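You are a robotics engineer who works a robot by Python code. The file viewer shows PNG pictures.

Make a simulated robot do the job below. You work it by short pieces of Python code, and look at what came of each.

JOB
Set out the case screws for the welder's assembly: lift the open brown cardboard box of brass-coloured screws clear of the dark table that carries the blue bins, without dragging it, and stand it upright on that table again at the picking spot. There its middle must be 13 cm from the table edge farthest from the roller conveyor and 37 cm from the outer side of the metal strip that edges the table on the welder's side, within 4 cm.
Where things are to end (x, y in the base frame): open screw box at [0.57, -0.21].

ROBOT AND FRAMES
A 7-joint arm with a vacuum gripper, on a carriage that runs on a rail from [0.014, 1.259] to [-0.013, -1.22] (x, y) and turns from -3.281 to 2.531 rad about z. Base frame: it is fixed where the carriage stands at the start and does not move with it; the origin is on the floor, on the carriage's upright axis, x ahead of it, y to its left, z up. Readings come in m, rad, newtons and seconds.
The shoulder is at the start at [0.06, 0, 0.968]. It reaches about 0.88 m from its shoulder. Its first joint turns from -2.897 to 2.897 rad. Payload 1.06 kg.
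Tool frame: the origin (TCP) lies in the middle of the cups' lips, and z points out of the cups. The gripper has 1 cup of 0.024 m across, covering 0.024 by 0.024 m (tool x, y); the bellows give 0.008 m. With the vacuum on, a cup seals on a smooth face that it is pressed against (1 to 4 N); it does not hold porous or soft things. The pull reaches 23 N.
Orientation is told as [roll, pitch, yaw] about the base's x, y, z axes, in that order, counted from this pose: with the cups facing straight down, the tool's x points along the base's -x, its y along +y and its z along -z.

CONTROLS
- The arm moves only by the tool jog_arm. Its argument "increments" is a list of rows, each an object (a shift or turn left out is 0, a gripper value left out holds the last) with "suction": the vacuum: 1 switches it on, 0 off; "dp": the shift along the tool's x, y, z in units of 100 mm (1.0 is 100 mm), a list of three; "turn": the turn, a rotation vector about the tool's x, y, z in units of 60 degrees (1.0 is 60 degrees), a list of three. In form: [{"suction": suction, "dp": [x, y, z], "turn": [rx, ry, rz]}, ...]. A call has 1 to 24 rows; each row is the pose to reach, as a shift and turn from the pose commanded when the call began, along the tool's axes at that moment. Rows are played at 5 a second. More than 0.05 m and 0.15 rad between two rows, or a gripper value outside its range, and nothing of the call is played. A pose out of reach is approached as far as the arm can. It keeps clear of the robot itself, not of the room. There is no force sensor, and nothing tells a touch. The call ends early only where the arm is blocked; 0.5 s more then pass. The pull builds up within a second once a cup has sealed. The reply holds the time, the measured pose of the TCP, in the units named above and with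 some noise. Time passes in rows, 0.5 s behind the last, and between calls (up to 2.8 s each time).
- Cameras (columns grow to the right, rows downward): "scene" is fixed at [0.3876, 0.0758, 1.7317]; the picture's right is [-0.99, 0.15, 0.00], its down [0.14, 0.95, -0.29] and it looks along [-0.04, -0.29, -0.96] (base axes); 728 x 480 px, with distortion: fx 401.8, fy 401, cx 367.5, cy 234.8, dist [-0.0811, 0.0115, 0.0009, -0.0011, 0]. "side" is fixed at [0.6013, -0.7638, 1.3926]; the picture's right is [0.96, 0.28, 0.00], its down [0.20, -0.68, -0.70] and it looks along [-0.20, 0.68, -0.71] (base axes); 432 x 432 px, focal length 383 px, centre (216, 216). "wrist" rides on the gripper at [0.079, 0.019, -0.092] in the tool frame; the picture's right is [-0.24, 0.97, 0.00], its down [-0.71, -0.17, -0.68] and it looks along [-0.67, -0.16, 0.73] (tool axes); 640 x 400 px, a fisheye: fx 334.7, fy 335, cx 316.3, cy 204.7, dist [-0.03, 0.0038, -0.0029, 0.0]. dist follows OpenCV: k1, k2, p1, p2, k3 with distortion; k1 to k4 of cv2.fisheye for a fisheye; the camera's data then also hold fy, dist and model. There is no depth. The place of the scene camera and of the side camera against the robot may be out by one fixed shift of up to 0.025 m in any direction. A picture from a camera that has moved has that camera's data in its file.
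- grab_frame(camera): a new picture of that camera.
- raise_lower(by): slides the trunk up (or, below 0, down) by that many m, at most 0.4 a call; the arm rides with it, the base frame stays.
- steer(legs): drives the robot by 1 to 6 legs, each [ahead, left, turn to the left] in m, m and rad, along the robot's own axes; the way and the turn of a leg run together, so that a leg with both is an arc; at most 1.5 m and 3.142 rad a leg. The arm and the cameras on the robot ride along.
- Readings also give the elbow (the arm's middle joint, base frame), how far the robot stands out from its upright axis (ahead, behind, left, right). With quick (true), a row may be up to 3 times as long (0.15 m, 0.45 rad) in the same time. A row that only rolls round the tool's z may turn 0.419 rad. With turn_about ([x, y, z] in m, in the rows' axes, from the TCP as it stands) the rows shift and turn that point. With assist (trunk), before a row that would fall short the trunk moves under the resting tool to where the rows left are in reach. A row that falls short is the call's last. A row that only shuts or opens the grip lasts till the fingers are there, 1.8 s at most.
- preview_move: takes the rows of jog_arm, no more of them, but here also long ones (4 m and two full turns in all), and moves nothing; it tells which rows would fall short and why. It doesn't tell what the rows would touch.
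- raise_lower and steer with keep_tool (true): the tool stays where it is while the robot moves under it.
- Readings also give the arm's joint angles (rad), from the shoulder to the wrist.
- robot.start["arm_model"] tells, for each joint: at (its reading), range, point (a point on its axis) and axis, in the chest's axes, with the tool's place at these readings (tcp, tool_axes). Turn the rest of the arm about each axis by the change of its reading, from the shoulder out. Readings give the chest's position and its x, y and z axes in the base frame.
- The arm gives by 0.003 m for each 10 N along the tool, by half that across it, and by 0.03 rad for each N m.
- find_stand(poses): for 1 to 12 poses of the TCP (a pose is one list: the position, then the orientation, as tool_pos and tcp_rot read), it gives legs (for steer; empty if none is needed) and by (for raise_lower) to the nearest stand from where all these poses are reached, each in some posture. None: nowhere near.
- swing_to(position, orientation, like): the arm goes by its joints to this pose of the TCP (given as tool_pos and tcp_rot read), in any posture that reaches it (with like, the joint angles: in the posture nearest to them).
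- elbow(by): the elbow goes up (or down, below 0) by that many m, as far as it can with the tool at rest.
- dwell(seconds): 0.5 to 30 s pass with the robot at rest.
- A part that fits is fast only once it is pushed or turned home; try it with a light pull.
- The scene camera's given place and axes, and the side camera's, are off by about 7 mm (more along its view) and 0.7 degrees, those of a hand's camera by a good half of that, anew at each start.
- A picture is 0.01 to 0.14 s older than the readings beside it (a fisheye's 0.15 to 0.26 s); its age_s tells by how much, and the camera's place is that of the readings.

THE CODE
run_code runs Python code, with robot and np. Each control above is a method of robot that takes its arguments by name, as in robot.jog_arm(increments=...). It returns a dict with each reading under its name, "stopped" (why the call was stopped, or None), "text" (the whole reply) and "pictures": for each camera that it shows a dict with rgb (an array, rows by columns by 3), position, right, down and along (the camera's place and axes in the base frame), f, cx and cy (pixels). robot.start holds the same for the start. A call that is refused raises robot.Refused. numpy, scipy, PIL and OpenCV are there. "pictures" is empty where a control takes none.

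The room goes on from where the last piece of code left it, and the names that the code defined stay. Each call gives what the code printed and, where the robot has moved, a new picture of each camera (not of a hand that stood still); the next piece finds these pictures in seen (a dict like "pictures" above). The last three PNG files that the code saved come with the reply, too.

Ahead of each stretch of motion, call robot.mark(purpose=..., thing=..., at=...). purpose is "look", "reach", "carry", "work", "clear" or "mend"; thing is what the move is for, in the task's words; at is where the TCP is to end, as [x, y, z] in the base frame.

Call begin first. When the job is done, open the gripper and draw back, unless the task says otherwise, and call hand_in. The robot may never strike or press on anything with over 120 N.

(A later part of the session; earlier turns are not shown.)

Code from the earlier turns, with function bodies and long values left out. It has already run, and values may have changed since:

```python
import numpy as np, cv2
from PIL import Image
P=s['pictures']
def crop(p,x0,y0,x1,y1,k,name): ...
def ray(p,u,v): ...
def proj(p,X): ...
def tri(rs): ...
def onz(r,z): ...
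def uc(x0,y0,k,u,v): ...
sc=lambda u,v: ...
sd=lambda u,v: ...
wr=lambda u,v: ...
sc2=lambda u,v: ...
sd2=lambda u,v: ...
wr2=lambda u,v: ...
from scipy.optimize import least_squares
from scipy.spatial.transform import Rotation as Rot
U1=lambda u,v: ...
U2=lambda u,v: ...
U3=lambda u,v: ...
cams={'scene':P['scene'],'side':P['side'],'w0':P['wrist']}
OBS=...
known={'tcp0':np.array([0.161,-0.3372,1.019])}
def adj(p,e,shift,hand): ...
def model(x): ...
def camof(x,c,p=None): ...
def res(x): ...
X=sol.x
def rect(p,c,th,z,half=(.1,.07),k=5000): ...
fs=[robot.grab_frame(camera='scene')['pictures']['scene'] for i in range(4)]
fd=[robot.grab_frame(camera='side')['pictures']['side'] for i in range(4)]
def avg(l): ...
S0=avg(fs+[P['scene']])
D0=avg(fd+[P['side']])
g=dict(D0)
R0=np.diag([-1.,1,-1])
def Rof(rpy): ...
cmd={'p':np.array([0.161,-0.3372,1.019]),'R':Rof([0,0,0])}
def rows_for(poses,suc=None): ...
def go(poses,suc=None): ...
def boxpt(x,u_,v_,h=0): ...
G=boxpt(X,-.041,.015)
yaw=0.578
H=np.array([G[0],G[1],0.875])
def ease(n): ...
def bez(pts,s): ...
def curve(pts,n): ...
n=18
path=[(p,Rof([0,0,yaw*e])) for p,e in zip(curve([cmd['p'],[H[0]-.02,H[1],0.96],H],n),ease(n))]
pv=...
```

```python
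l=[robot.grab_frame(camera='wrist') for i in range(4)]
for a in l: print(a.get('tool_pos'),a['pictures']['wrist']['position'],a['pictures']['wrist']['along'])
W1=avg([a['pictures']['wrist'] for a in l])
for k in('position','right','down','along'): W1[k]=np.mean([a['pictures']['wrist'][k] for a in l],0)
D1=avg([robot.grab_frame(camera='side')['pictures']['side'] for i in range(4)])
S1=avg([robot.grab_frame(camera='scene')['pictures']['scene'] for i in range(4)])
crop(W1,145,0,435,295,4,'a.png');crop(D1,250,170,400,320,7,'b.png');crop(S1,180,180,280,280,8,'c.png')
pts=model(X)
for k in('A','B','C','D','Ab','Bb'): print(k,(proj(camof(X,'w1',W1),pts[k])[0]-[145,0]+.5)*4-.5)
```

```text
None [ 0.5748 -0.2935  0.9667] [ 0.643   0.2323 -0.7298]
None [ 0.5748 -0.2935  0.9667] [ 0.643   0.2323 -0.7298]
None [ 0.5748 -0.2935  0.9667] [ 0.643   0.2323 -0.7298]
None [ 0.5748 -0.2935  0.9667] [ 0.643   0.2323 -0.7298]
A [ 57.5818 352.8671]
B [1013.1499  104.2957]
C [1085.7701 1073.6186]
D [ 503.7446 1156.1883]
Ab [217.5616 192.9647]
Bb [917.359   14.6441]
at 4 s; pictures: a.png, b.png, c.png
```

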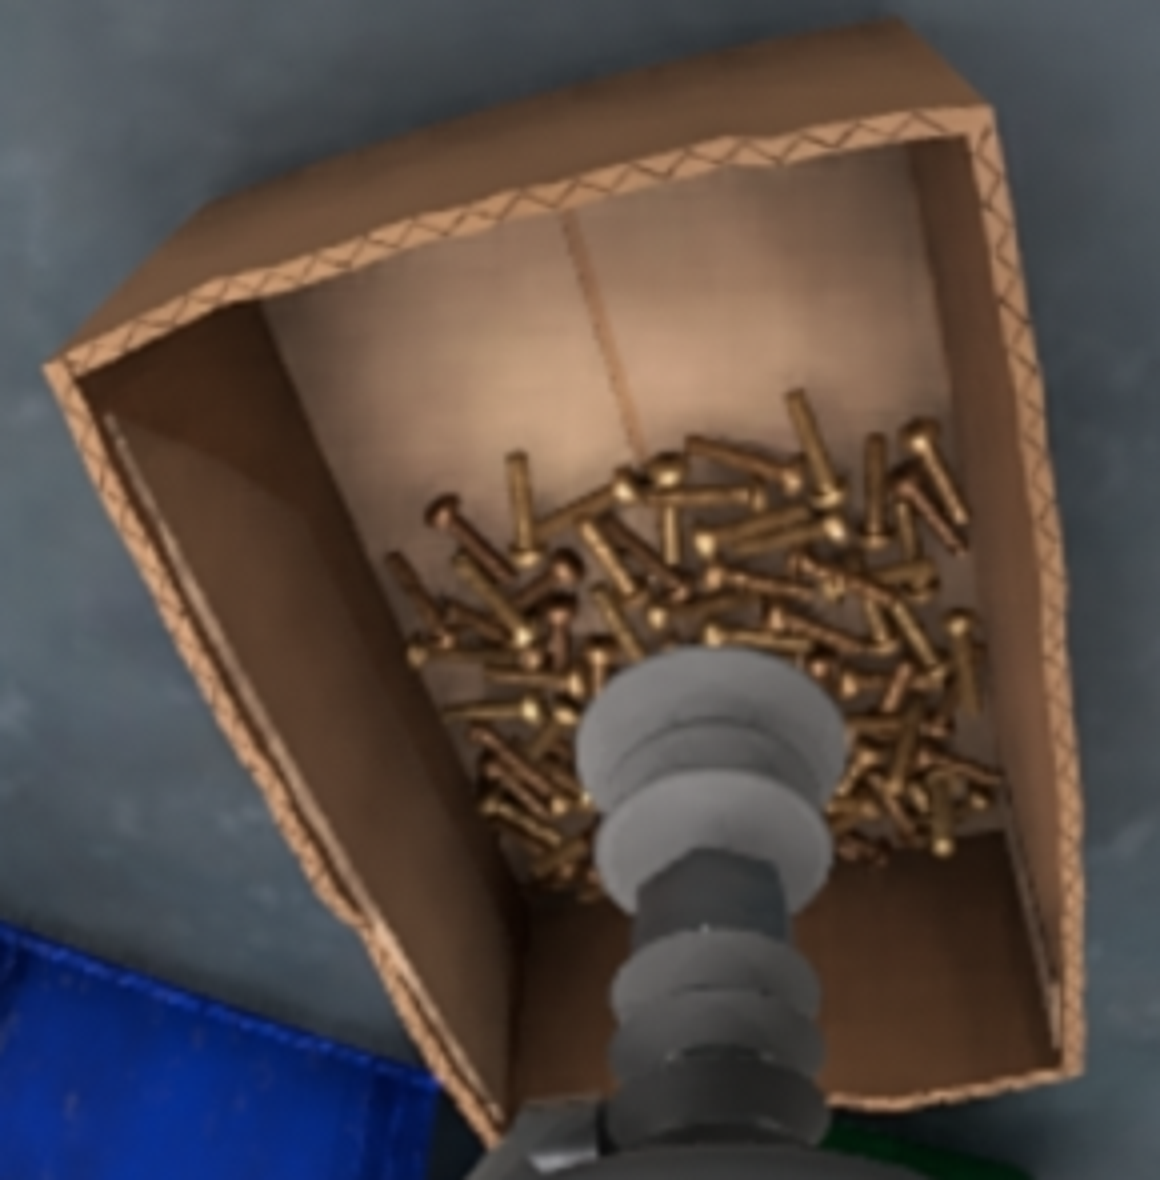

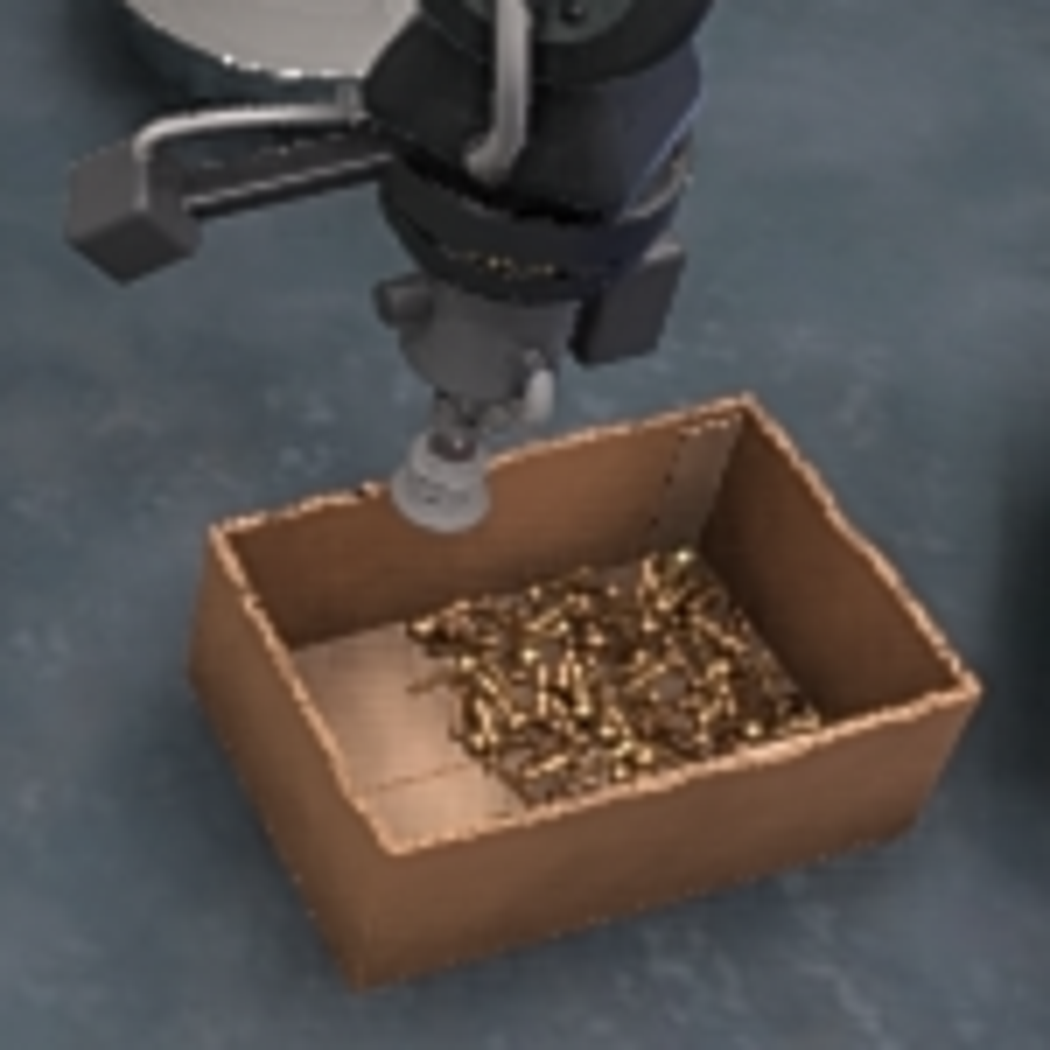

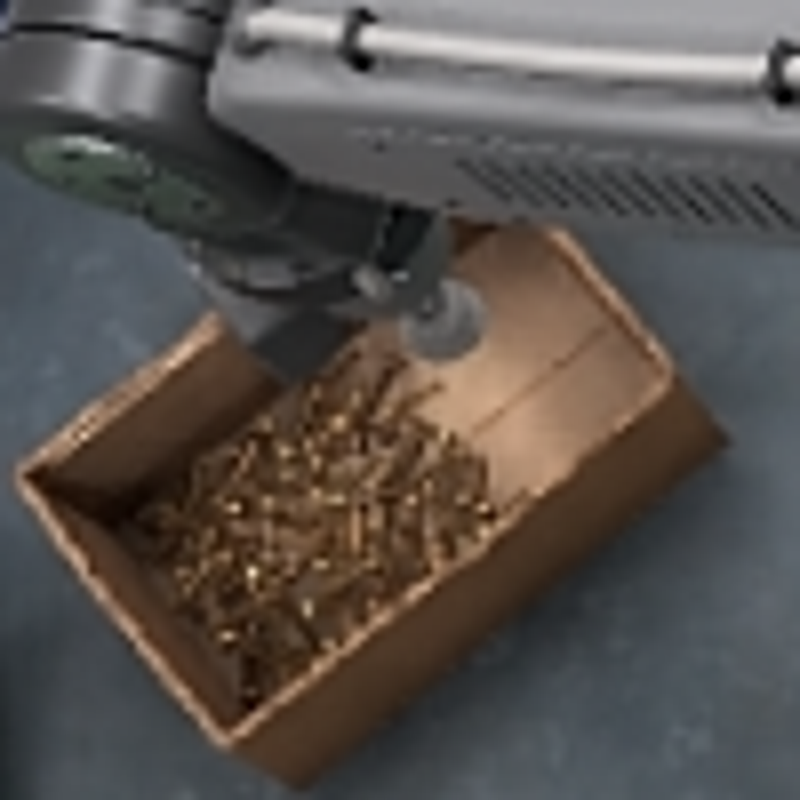

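```python
cams['w1']=W1
Uw=lambda u,v:uc(145,0,4,u,v);Us=lambda u,v:uc(250,170,7,u,v);Uc=lambda u,v:uc(180,180,8,u,v)
known['tcp1']=np.array([0.6515,-0.2651,0.875])
# outer corners of the rim in every camera
OBS=[('A','scene',U1(545,175)),('A','side',U2(285,577)),('A','w1',Uw(43,367)),
('B','scene',U1(739,398)),('B','side',U2(104,246)),('B','w0',U3(505,341)),('B','w1',Uw(993,106)),
('C','scene',U1(337,726)),('C','side',U2(644,113)),('C','w0',U3(749,489)),('C','w1',Uw(1084,1074)),
('D','scene',U1(153,487)),('D','side',U2(879,408)),('D','w0',U3(480,609)),
('Bb','scene',U1(778,455)),('Bb','side',U2(84,392)),('Bb','w0',U3(468,165)),('Bb','w1',Uw(900,17)),
('Cb','scene',U1(402,761)),('Cb','w0',U3(708,338)),
('Ab','side',U2(254,713)),('Ab','w1',Uw(205,207)),('Db','side',U2(806,548))]+[o for o in OBS if o[0][0] in 'Tt']+[
('tcp1','side',Us(441,495)),('tcp1','scene',Uc(444,321)),('tcp1','w1',Uw(712,750)),
('s1','w1',Uw(795,393)),('s1','side',Us(409,688)),('s2','w1',Uw(516,455)),('s2','scene',U1(526,409))]
model0=model
def model(x):
    p=model0(x)
    p['s1']=np.array([x[35],x[36],x[27]+x[39]]);p['s2']=np.array([x[37],x[38],x[27]+x[39]]);return p
def res(x):
    pts=model(x);r=[]
    for n,c,uv in OBS:
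        r+=list((proj(camof(x,c),pts[n])[0]-uv)/(1.0 if c[0]=='w' else 0.5))
    r+=list(x[:3]/0.012)
    for i,k in((3,1),(9,1),(15,.6)):
        r+=list(x[i:i+3]/(k*np.array([.004,.004,.007])))+list(x[i+3:i+6]/(k*0.007))
    r.append(x[34]/0.001);r.append((x[39]-.005)/.003)
    return np.array(r)
x0=np.r_[X[:35],.65,-.25,.68,-.29,.005]
sol=least_squares(res,x0,x_scale=.01);X=sol.x
sig=np.sqrt(np.diag(np.linalg.inv(sol.jac.T@sol.jac)))
print(X[:21]);print(X[21:]);print(sig[21:]);print(sol.cost)
pts=model(X)
for n_,c,uv in OBS: print(n_,c,np.round(proj(camof(X,c),pts[n_])[0]-uv,1))
im=rect(camof(X,'w1'),X[21:23],X[23],X[27]+.003)
cv2.circle(im,(int((-.041+.1)*5000),int((.07-.015)*5000)),60,(0,255,0),1)
Image.fromarray(im).save('a.png')
print(boxpt(X,-.041,.015))
```

```text
[ 0.011   0.0048  0.0027  0.0004 -0.0003 -0.0017  0.0044  0.0014  0.0047
  0.0017  0.0001  0.001   0.0092 -0.0016  0.0083 -0.0022  0.0032 -0.0004
 -0.0001 -0.0035 -0.0012]
[ 0.6959 -0.2552  0.5827  0.1701  0.1119  0.0641  0.7663  0.4342 -0.5659
  0.4349 -0.5225  0.4439  0.2517 -0.0008  0.6577 -0.2476  0.6839 -0.2868
  0.0047]
[0.0007 0.0005 0.0028 0.0007 0.0006 0.0008 0.0012 0.001  0.0009 0.001
 0.0009 0.0014 0.002  0.0008 0.0009 0.0009 0.0011 0.0007 0.0016]
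25.565401870306573
A scene [-0.1  0.1]
A side [ 0.7 -0.3]
A w1 [ 0.1 -0. ]
B scene [-0.2  0.1]
B side [0.1 0.6]
B w0 [-0.3 -0. ]
B w1 [0.1 0.2]
C scene [-0.1 -0.1]
C side [-0.1  0.2]
C w0 [-0.2 -0.3]
C w1 [-0.4  0.5]
D scene [-0.5 -0.1]
D side [-0.2  0. ]
D w0 [ 1.1 -0.7]
Bb scene [ 0.3 -0.1]
Bb side [-0.5  0.2]
Bb w0 [-0.6 -0.4]
Bb w1 [0.7 0.2]
Cb scene [0.4 0.3]
Cb w0 [ 0.  -0.5]
Ab side [-0.3 -0. ]
Ab w1 [-0.3 -0.5]
Db side [-0.   0.3]
To scene [0.  0.1]
To side [-0.1 -0. ]
To w0 [-0.   0.8]
Ti scene [0.2 0. ]
Ti side [ 0.1 -0.1]
Ti w0 [-0.5  0.8]
Tf scene [-0.1 -0.2]
Tf side [-0.  -0.6]
tcp0 scene [ 0.1 -0.1]
tcp0 side [0.1 0.1]
tcp0 w0 [-3.4 -0.9]
tcp1 side [ 0.2 -0.7]
tcp1 scene [0.  0.4]
tcp1 w1 [2.6 0.7]
s1 w1 [ 0.4 -0. ]
s1 side [0.  0.3]
s2 w1 [0.4 0.4]
s2 scene [ 0.1 -0.5]
[ 0.6534 -0.2652  0.7663]
at 4 s; pictures: a.png
```

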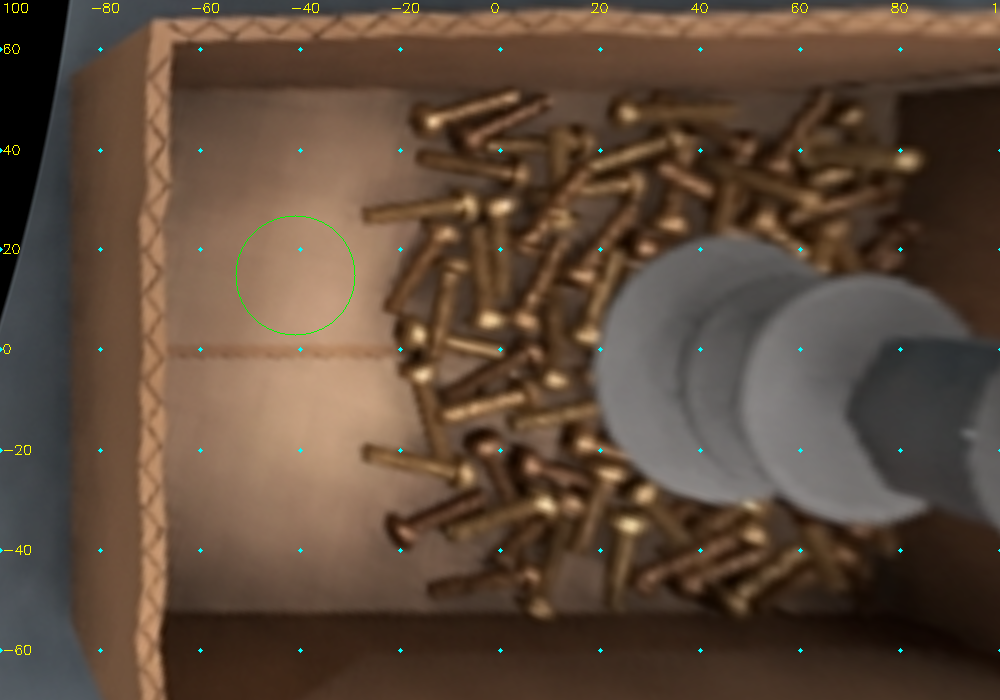

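```python
G=boxpt(X,-.0402,.0145);G[2]=0.7658
Rg=Rof([0,0,yaw])
zs=[.866,.846,.820,.797,.781,.773,.769,.7658,.7658,.7658,.7658]
p0=cmd['p'].copy()
path=[(np.r_[p0[:2]+(G[:2]-p0[:2])*min(1,(i+1)/4),z],Rg) for i,z in enumerate(zs)]
robot.mark(purpose='reach',thing='open brown cardboard box of brass-coloured screws',at=G.tolist())
r2=go(path,[0]*7+[1]*4)
D2=avg([robot.grab_frame(camera='side')['pictures']['side'] for i in range(4)])
crop(D2,250,190,400,320,7,'b.png')
```

```text
clock: 6.4
tool_pos: [0.6536, -0.2641, 0.7667]
tcp_rot: [0.001, 0.001, 0.578]
joint angles: [0.525, 1.166, 0.262, 0.826, -0.26, 1.178, -0.899]
elbow: [0.3398, -0.1515, 1.0667]
joints allow a turn about the tool's z of: [4.189, -2.269]
trunk travel left (down, up): [-0.375, 0.215]
robot x, y, heading: [-0.0009, -0.0009, 0.001]
stands out: [0.704, 0.223, 1.471, 1.432]
chest position: [-0.0009, 0.0005, 0.9677]
chest axes: [[1.0, 0.0, 0.0002], [0.0, 1.0, -0.0001], [-0.0002, 0.0001, 1.0]]
at 6 s; pictures: scene, wrist, side, b.png
```

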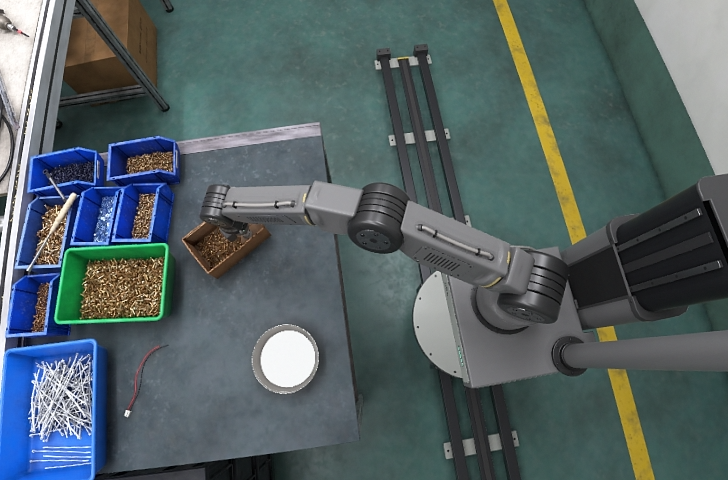

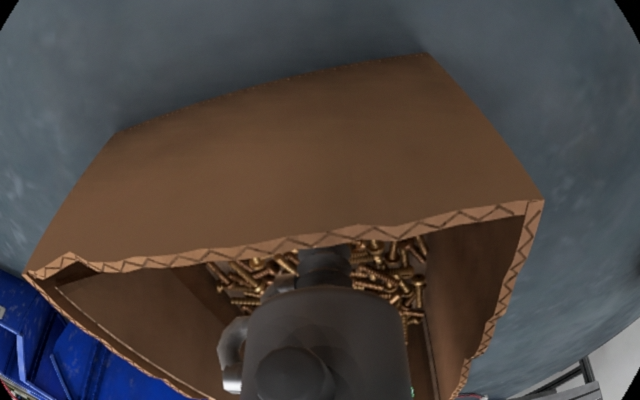

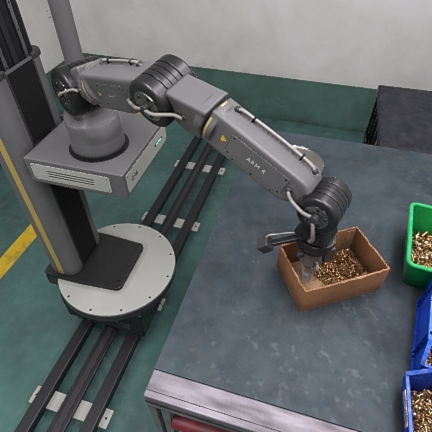

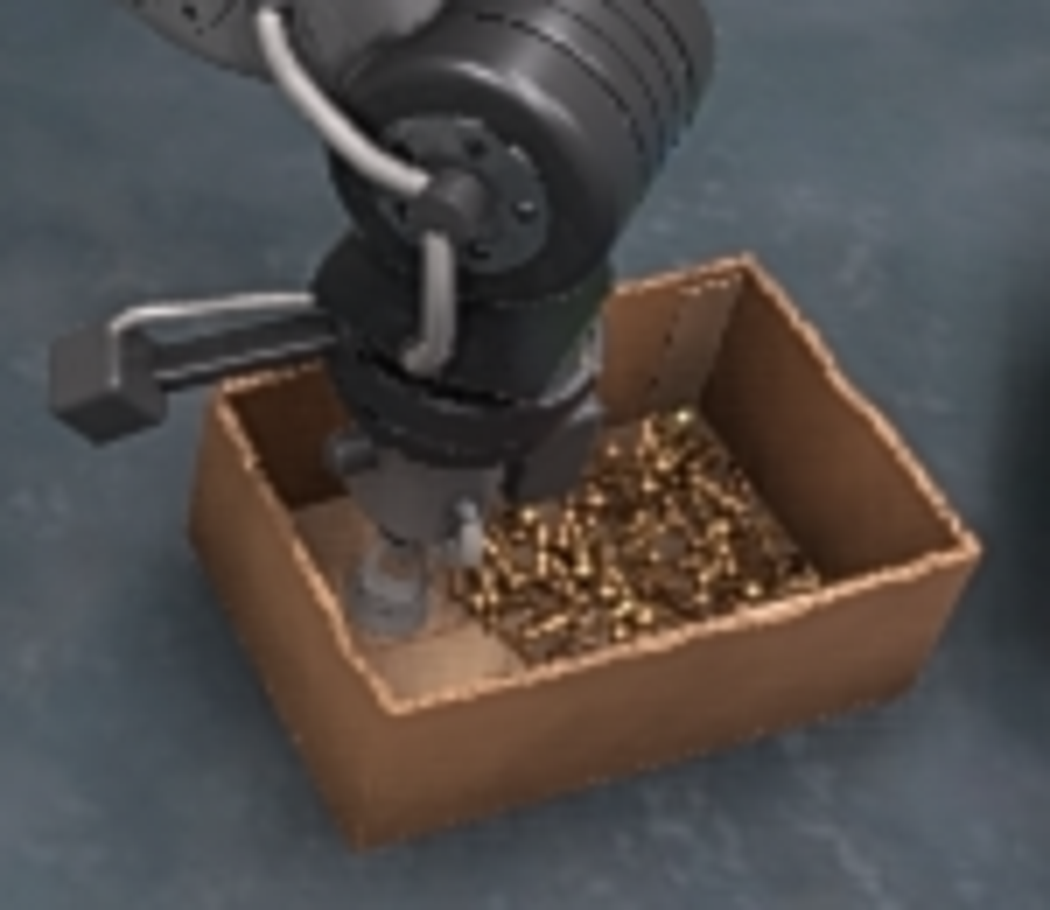

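```python
l=[robot.grab_frame(camera='wrist') for i in range(3)]
W2=avg([a['pictures']['wrist'] for a in l]);cams['w2']=W2
print(W2['position'])
pts=model(X)
for k in('A','B','Ab','Bb'): print(k,proj(camof(X,'w2'),pts[k])[0])
OBS+=[('A','w2',(22.5,274)),('B','w2',(544,199.5)),('Ab','w2',(116,133)),('Bb','w2',(428,53))]
sol=least_squares(res,X,x_scale=.01);X2=sol.x
print(X2[21:28],sol.cost)
print(tri([ray(camof(X,'side'),*uc(250,190,7,389,603)),(np.array([.6536,-.2645,0]),np.array([0,0,1.]))]))
Image.fromarray(W2['rgb']).resize((1280,800),Image.BICUBIC).save('a.png')
```

```text
[ 0.5794 -0.2932  0.8597]
A [ 20.5808 266.0383]
B [543.9515 179.2192]
Ab [113.4431 129.1922]
Bb [427.731   44.7046]
[ 0.6958 -0.2551  0.5828  0.1691  0.1105  0.0641  0.7686] 49.495218028381075
(array([ 0.654 , -0.2645,  0.7665]), [0.0004, 0.0004])
at 6 s; pictures: a.png
```

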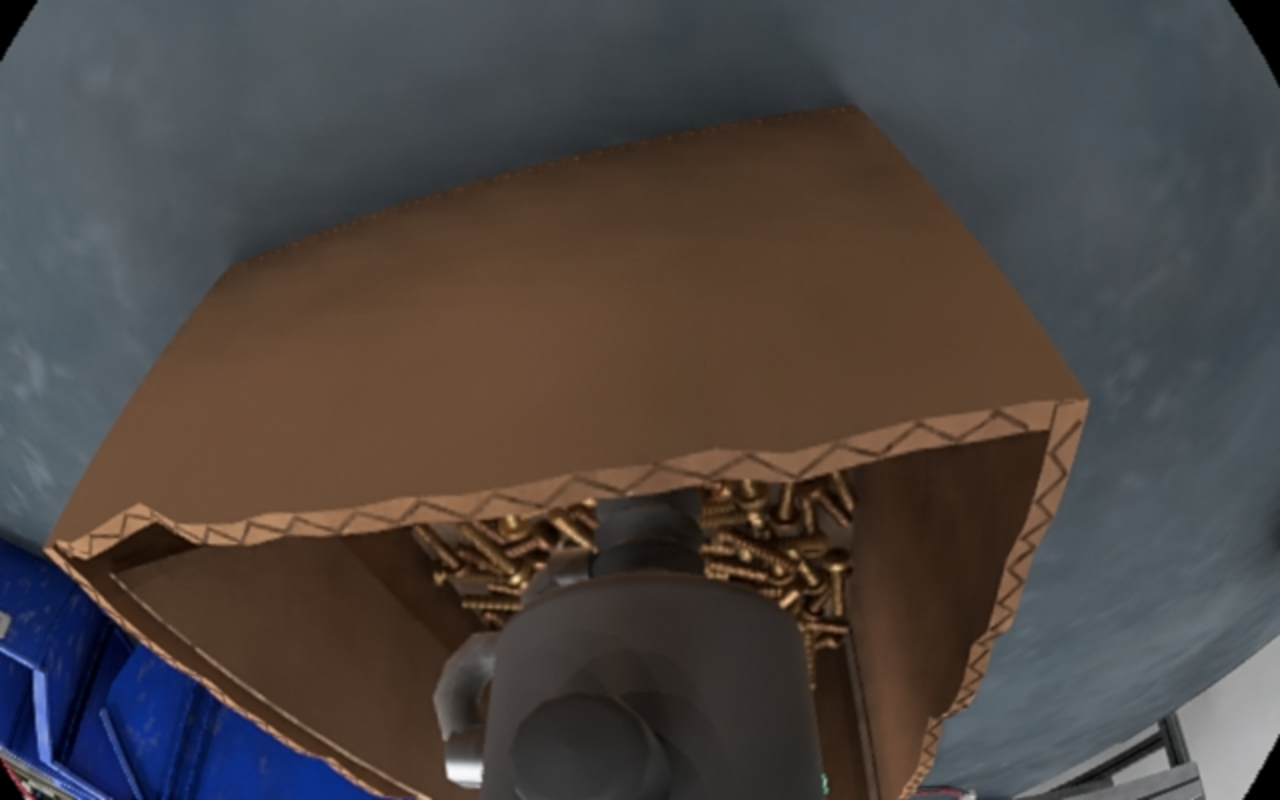

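```python
top=G+[0,0,.05]
robot.mark(purpose='carry',thing='open brown cardboard box of brass-coloured screws',at=top.tolist())
r3=go([(G+[0,0,.05*e],Rg) for e in ease(9)],1)
D3=avg([robot.grab_frame(camera='side')['pictures']['side'] for i in range(4)])
crop(D3,250,170,410,320,7,'b.png')
```

```text
clock: 8.5
tool_pos: [0.655, -0.2647, 0.8141]
tcp_rot: [-0.001, 0.003, 0.58]
joint angles: [0.524, 1.096, 0.265, 0.817, -0.251, 1.255, -0.901]
elbow: [0.334, -0.147, 1.0883]
joints allow a turn about the tool's z of: [4.189, -2.269]
trunk travel left (down, up): [-0.375, 0.215]
robot x, y, heading: [-0.0009, -0.0009, 0.001]
stands out: [0.703, 0.223, 1.471, 1.432]
chest position: [-0.0006, 0.0003, 0.9677]
chest axes: [[1.0, 0.0, -0.0002], [0.0, 1.0, 0.0001], [0.0002, -0.0001, 1.0]]
at 9 s; pictures: scene, wrist, side, b.png
```

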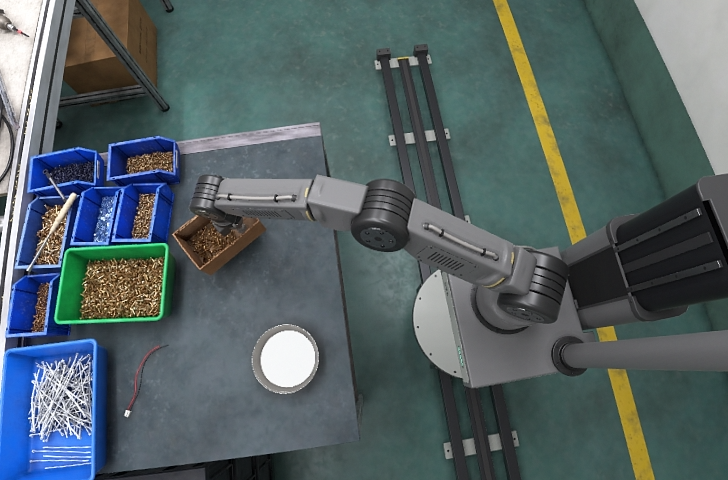

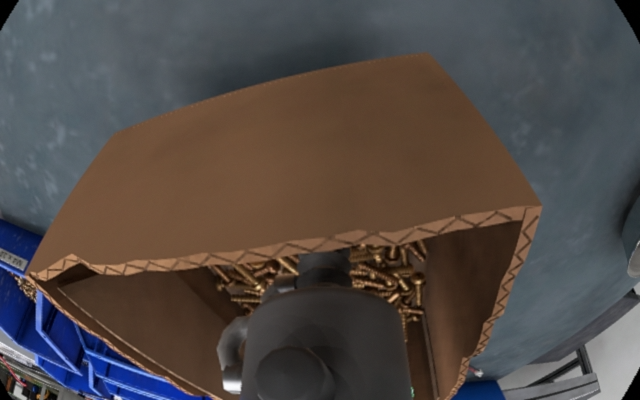

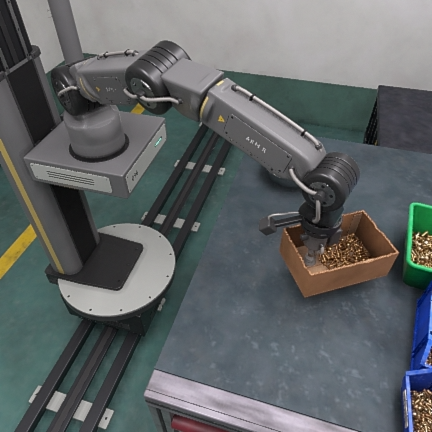

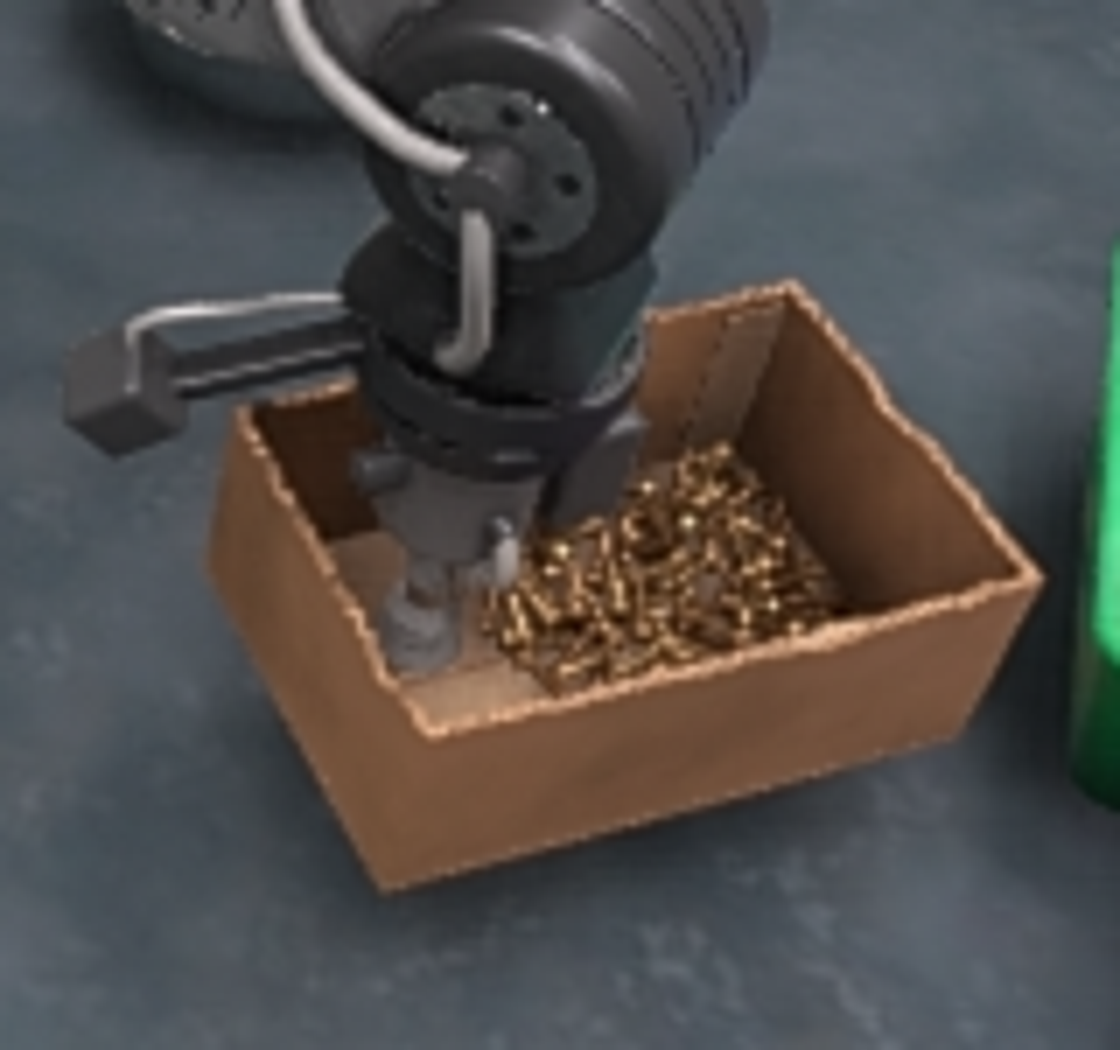

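```python
pts=model(X2);e=pts['Tf']-pts['To'];e[2]=0;e/=np.linalg.norm(e);nrm=np.array([e[1],-e[0],0])
meas=pts['To']+.37*e+.13*nrm;print('spot by measure',meas)
tgt=(meas[:2]+np.array([.57,-.21]))/2
d=np.r_[tgt-X2[21:23],0];Pl=G+d+[0,0,.0005];print(tgt,Pl)
mj=lambda t:(lambda t:10*t**3-15*t**4+6*t**5)(np.clip(t,0,1))
cs=lambda t:.5-.5*np.cos(np.pi*np.clip(t,0,1))
path=[]
for i in range(1,21):
    p=top+d*cs(i/13);p[2]=top[2]+(Pl[2]-top[2])*cs((i-10)/10);path.append((p,Rg))
print(np.array([p for p,_ in path]))
robot.mark(purpose='carry',thing='open brown cardboard box of brass-coloured screws',at=Pl.tolist())
r4=go(path,1)
D4=avg([robot.grab_frame(camera='side')['pictures']['side'] for i in range(4)])
crop(D4,190,160,350,310,7,'b.png')
```

```text
spot by measure [ 0.5693 -0.1971  0.7683]
[ 0.5696 -0.2036] [ 0.5282 -0.2136  0.7663]
[[ 0.6526 -0.2645  0.8158]
 [ 0.6472 -0.2623  0.8158]
 [ 0.6385 -0.2587  0.8158]
 [ 0.6271 -0.2541  0.8158]
 [ 0.6137 -0.2486  0.8158]
 [ 0.5989 -0.2425  0.8158]
 [ 0.5837 -0.2363  0.8158]
 [ 0.5689 -0.2303  0.8158]
 [ 0.5554 -0.2248  0.8158]
 [ 0.5441 -0.2201  0.8158]
 [ 0.5354 -0.2166  0.8146]
 [ 0.53   -0.2144  0.8111]
 [ 0.5282 -0.2136  0.8056]
 [ 0.5282 -0.2136  0.7987]
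 [ 0.5282 -0.2136  0.7911]
 [ 0.5282 -0.2136  0.7834]
 [ 0.5282 -0.2136  0.7765]
 [ 0.5282 -0.2136  0.771 ]
 [ 0.5282 -0.2136  0.7675]
 [ 0.5282 -0.2136  0.7663]]
clock: 12.7
tool_pos: [0.5282, -0.215, 0.768]
tcp_rot: [-0.003, -0.002, 0.579]
joint angles: [0.639, 0.742, 0.279, 1.656, -0.269, 0.777, -0.817]
elbow: [0.2658, -0.1452, 1.19]
joints allow a turn about the tool's z of: [4.712, -2.618]
trunk travel left (down, up): [-0.375, 0.215]
robot x, y, heading: [-0.0009, -0.0009, 0.001]
stands out: [0.579, 0.223, 1.471, 1.432]
chest position: [-0.001, 0.0004, 0.968]
chest axes: [[1.0, -0.0001, 0.0003], [0.0001, 1.0, 0.0], [-0.0003, 0.0, 1.0]]
at 13 s; pictures: scene, wrist, side, b.png
```

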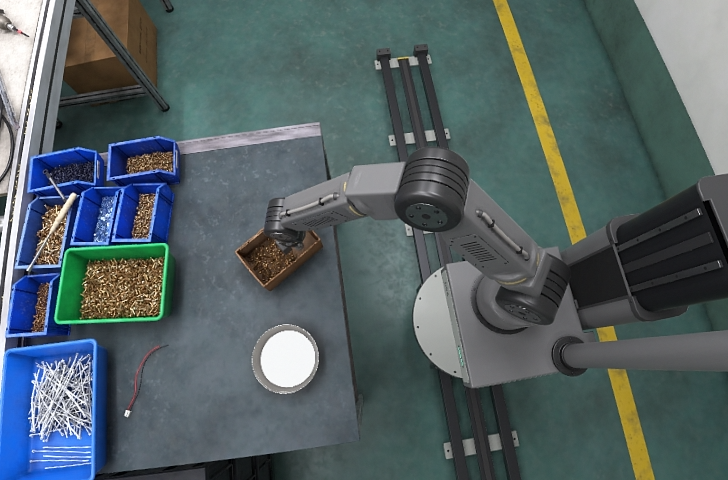

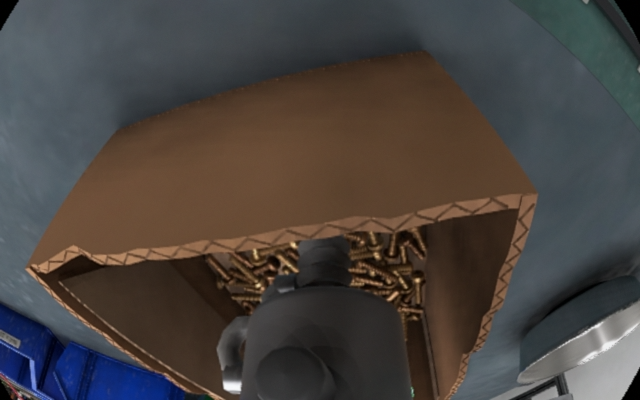

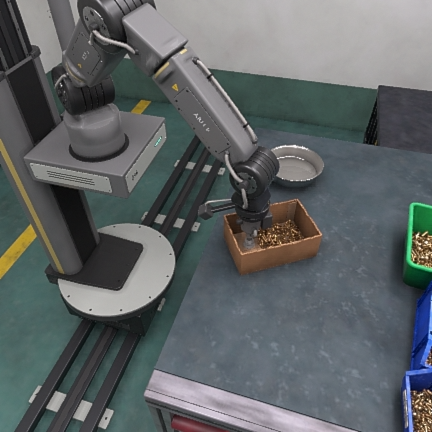

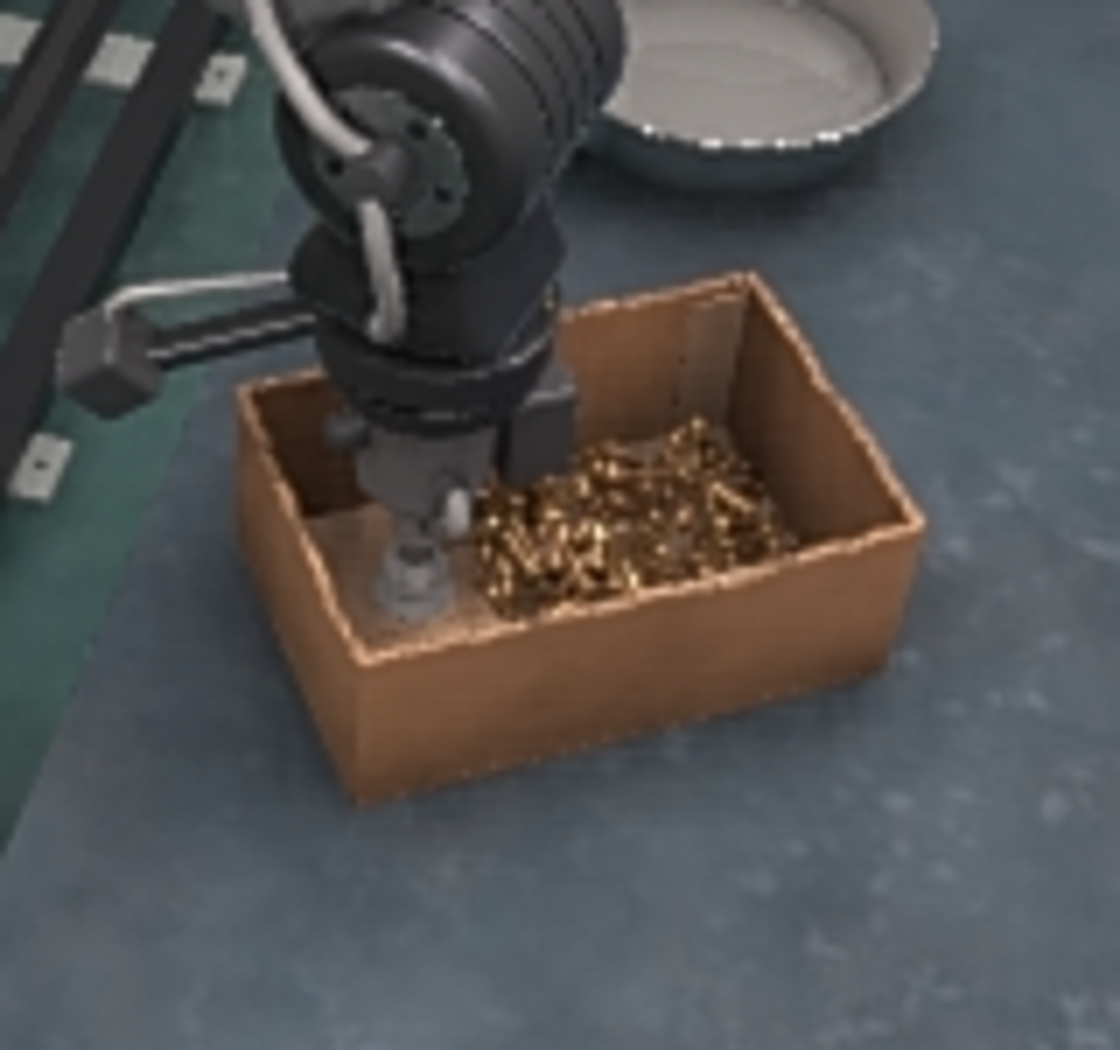

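```python
end=Pl+[-.06,0,.19]
path=[(Pl.copy(),Rg)]*4
for i in range(1,11):
    p=Pl.copy();p[2]+=.19*cs(i/10);p[0]-=.06*cs((i-5)/5);path.append((p,Rg))
robot.mark(purpose='clear',thing='open brown cardboard box of brass-coloured screws',at=end.tolist())
r5=go(path,0)
D5=avg([robot.grab_frame(camera='side')['pictures']['side'] for i in range(4)])
S5=avg([robot.grab_frame(camera='scene')['pictures']['scene'] for i in range(4)])
crop(D5,190,160,350,310,7,'b.png');crop(S5,220,190,350,310,8,'a.png')
```

```text
clock: 16.4
tool_pos: [0.4675, -0.2145, 0.9558]
tcp_rot: [-0.002, 0.0, 0.581]
joint angles: [0.764, 0.309, 0.339, 1.731, -0.113, 1.119, -0.972]
elbow: [0.1683, -0.0858, 1.273]
joints allow a turn about the tool's z of: [4.189, -2.793]
trunk travel left (down, up): [-0.375, 0.215]
robot x, y, heading: [-0.0009, -0.0009, 0.001]
stands out: [0.519, 0.223, 1.471, 1.432]
chest position: [-0.0007, 0.0003, 0.9679]
chest axes: [[1.0, 0.0, 0.0], [0.0, 1.0, 0.0001], [0.0, -0.0001, 1.0]]
at 16 s; pictures: scene, wrist, side, b.png, a.png
```

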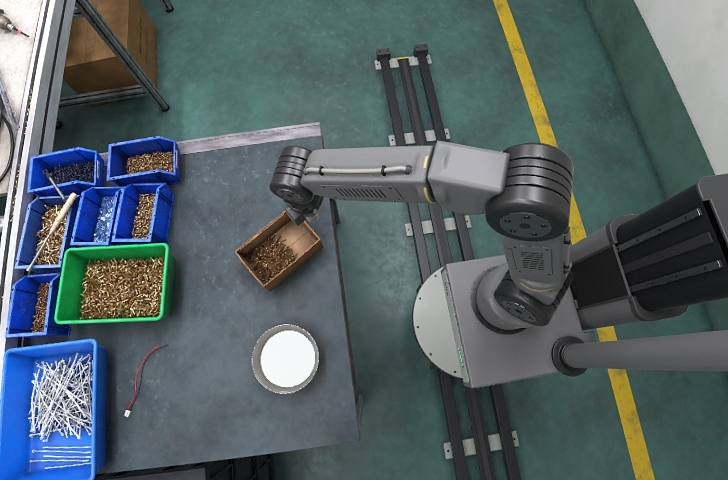

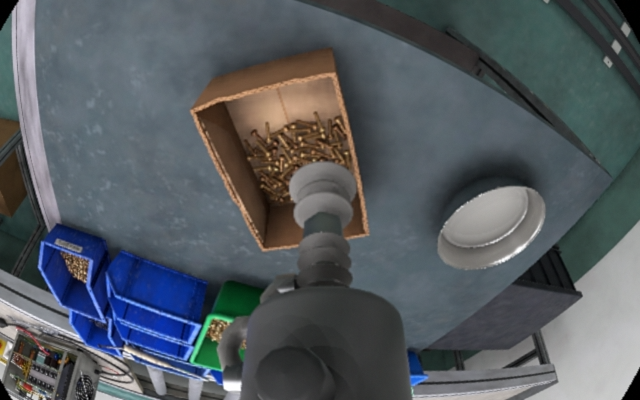

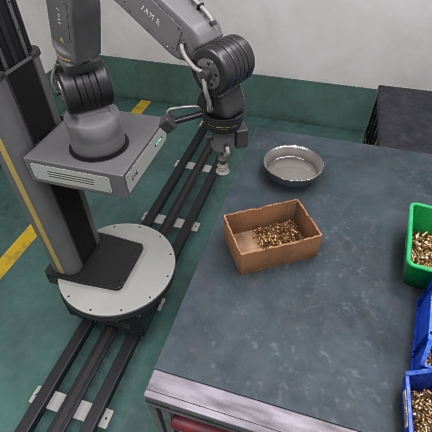

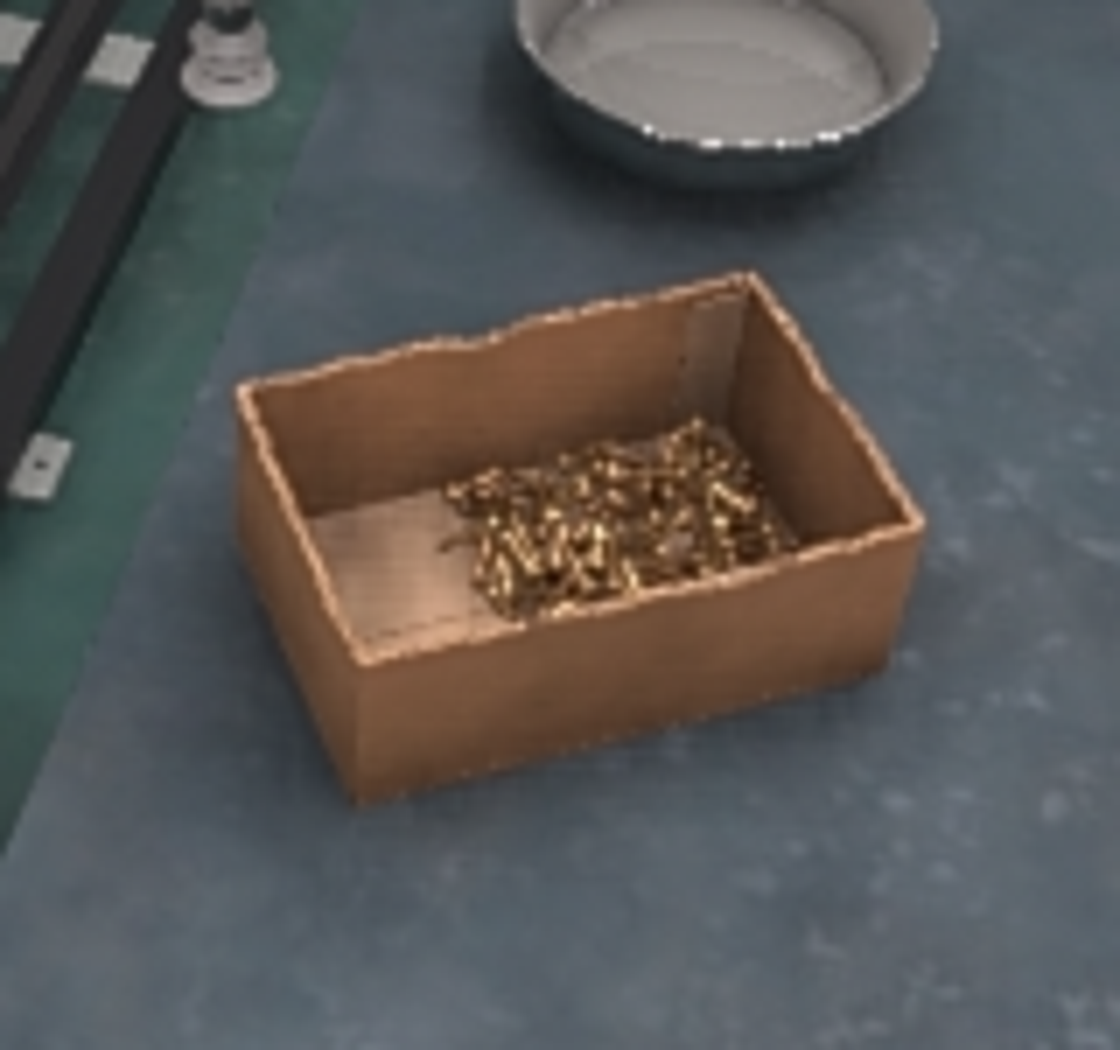

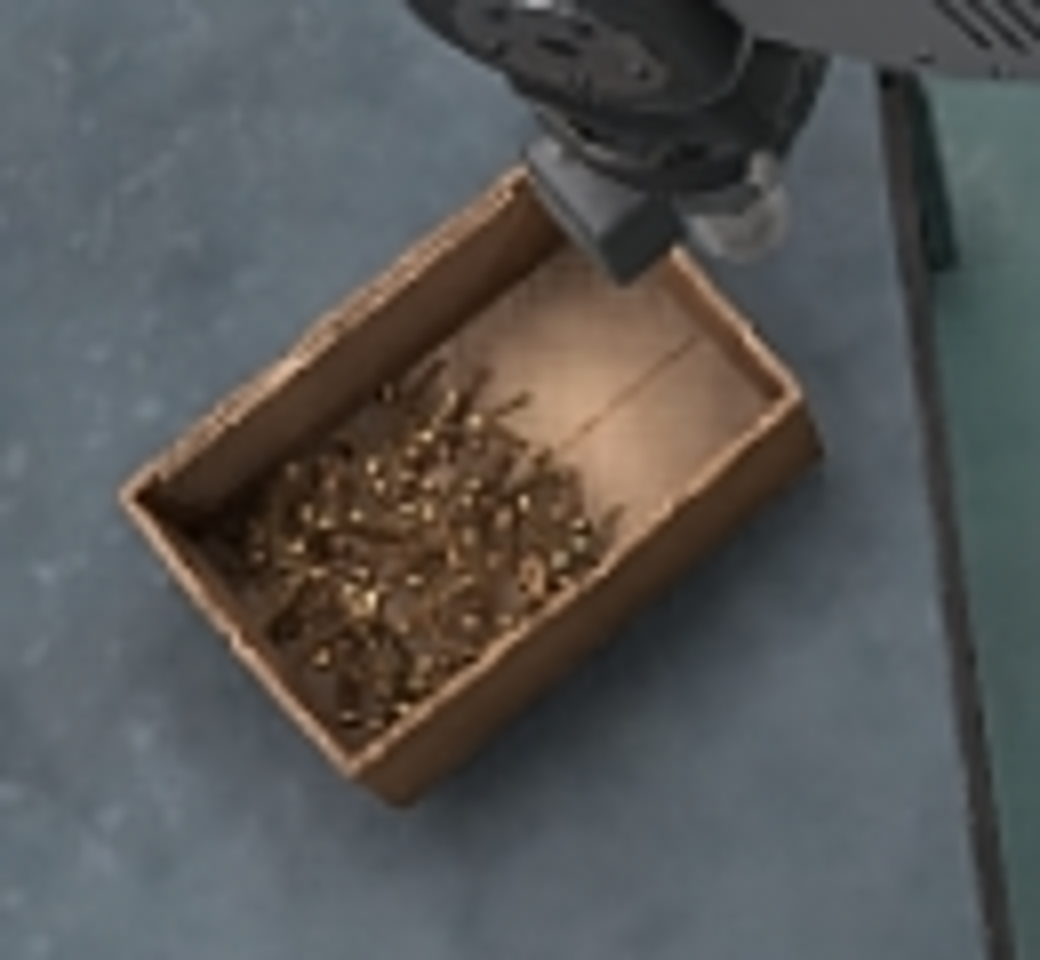

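```python
cS,cD=camof(X,'scene'),camof(X,'side')
q={n:tri([ray(cS,*uc(220,190,8,*a)),ray(cD,*uc(190,160,7,*b))])[0] for n,(a,b) in {'B':((804,392),(235,386)),'C':((350,779),(751,270)),'D':((119,495),(925,523))}.items()}
mid=(q['B']+q['D'])/2;print(q,mid)
pts=model(X);print('from edge',(mid-pts['To'])@nrm,'from strip outer side',(mid-pts['To'])@e)
```

```text
{'B': array([ 0.4671, -0.2047,  0.8323]), 'C': array([ 0.6089, -0.1103,  0.8312]), 'D': array([ 0.6703, -0.2045,  0.8311])} [ 0.5687 -0.2046  0.8317]
from edge 0.1307389426451534 from strip outer side 0.36267456420189853
at 16 s; pictures: none, as the robot has not moved
```

Request:
hand_in()

```text
Handed in.
```

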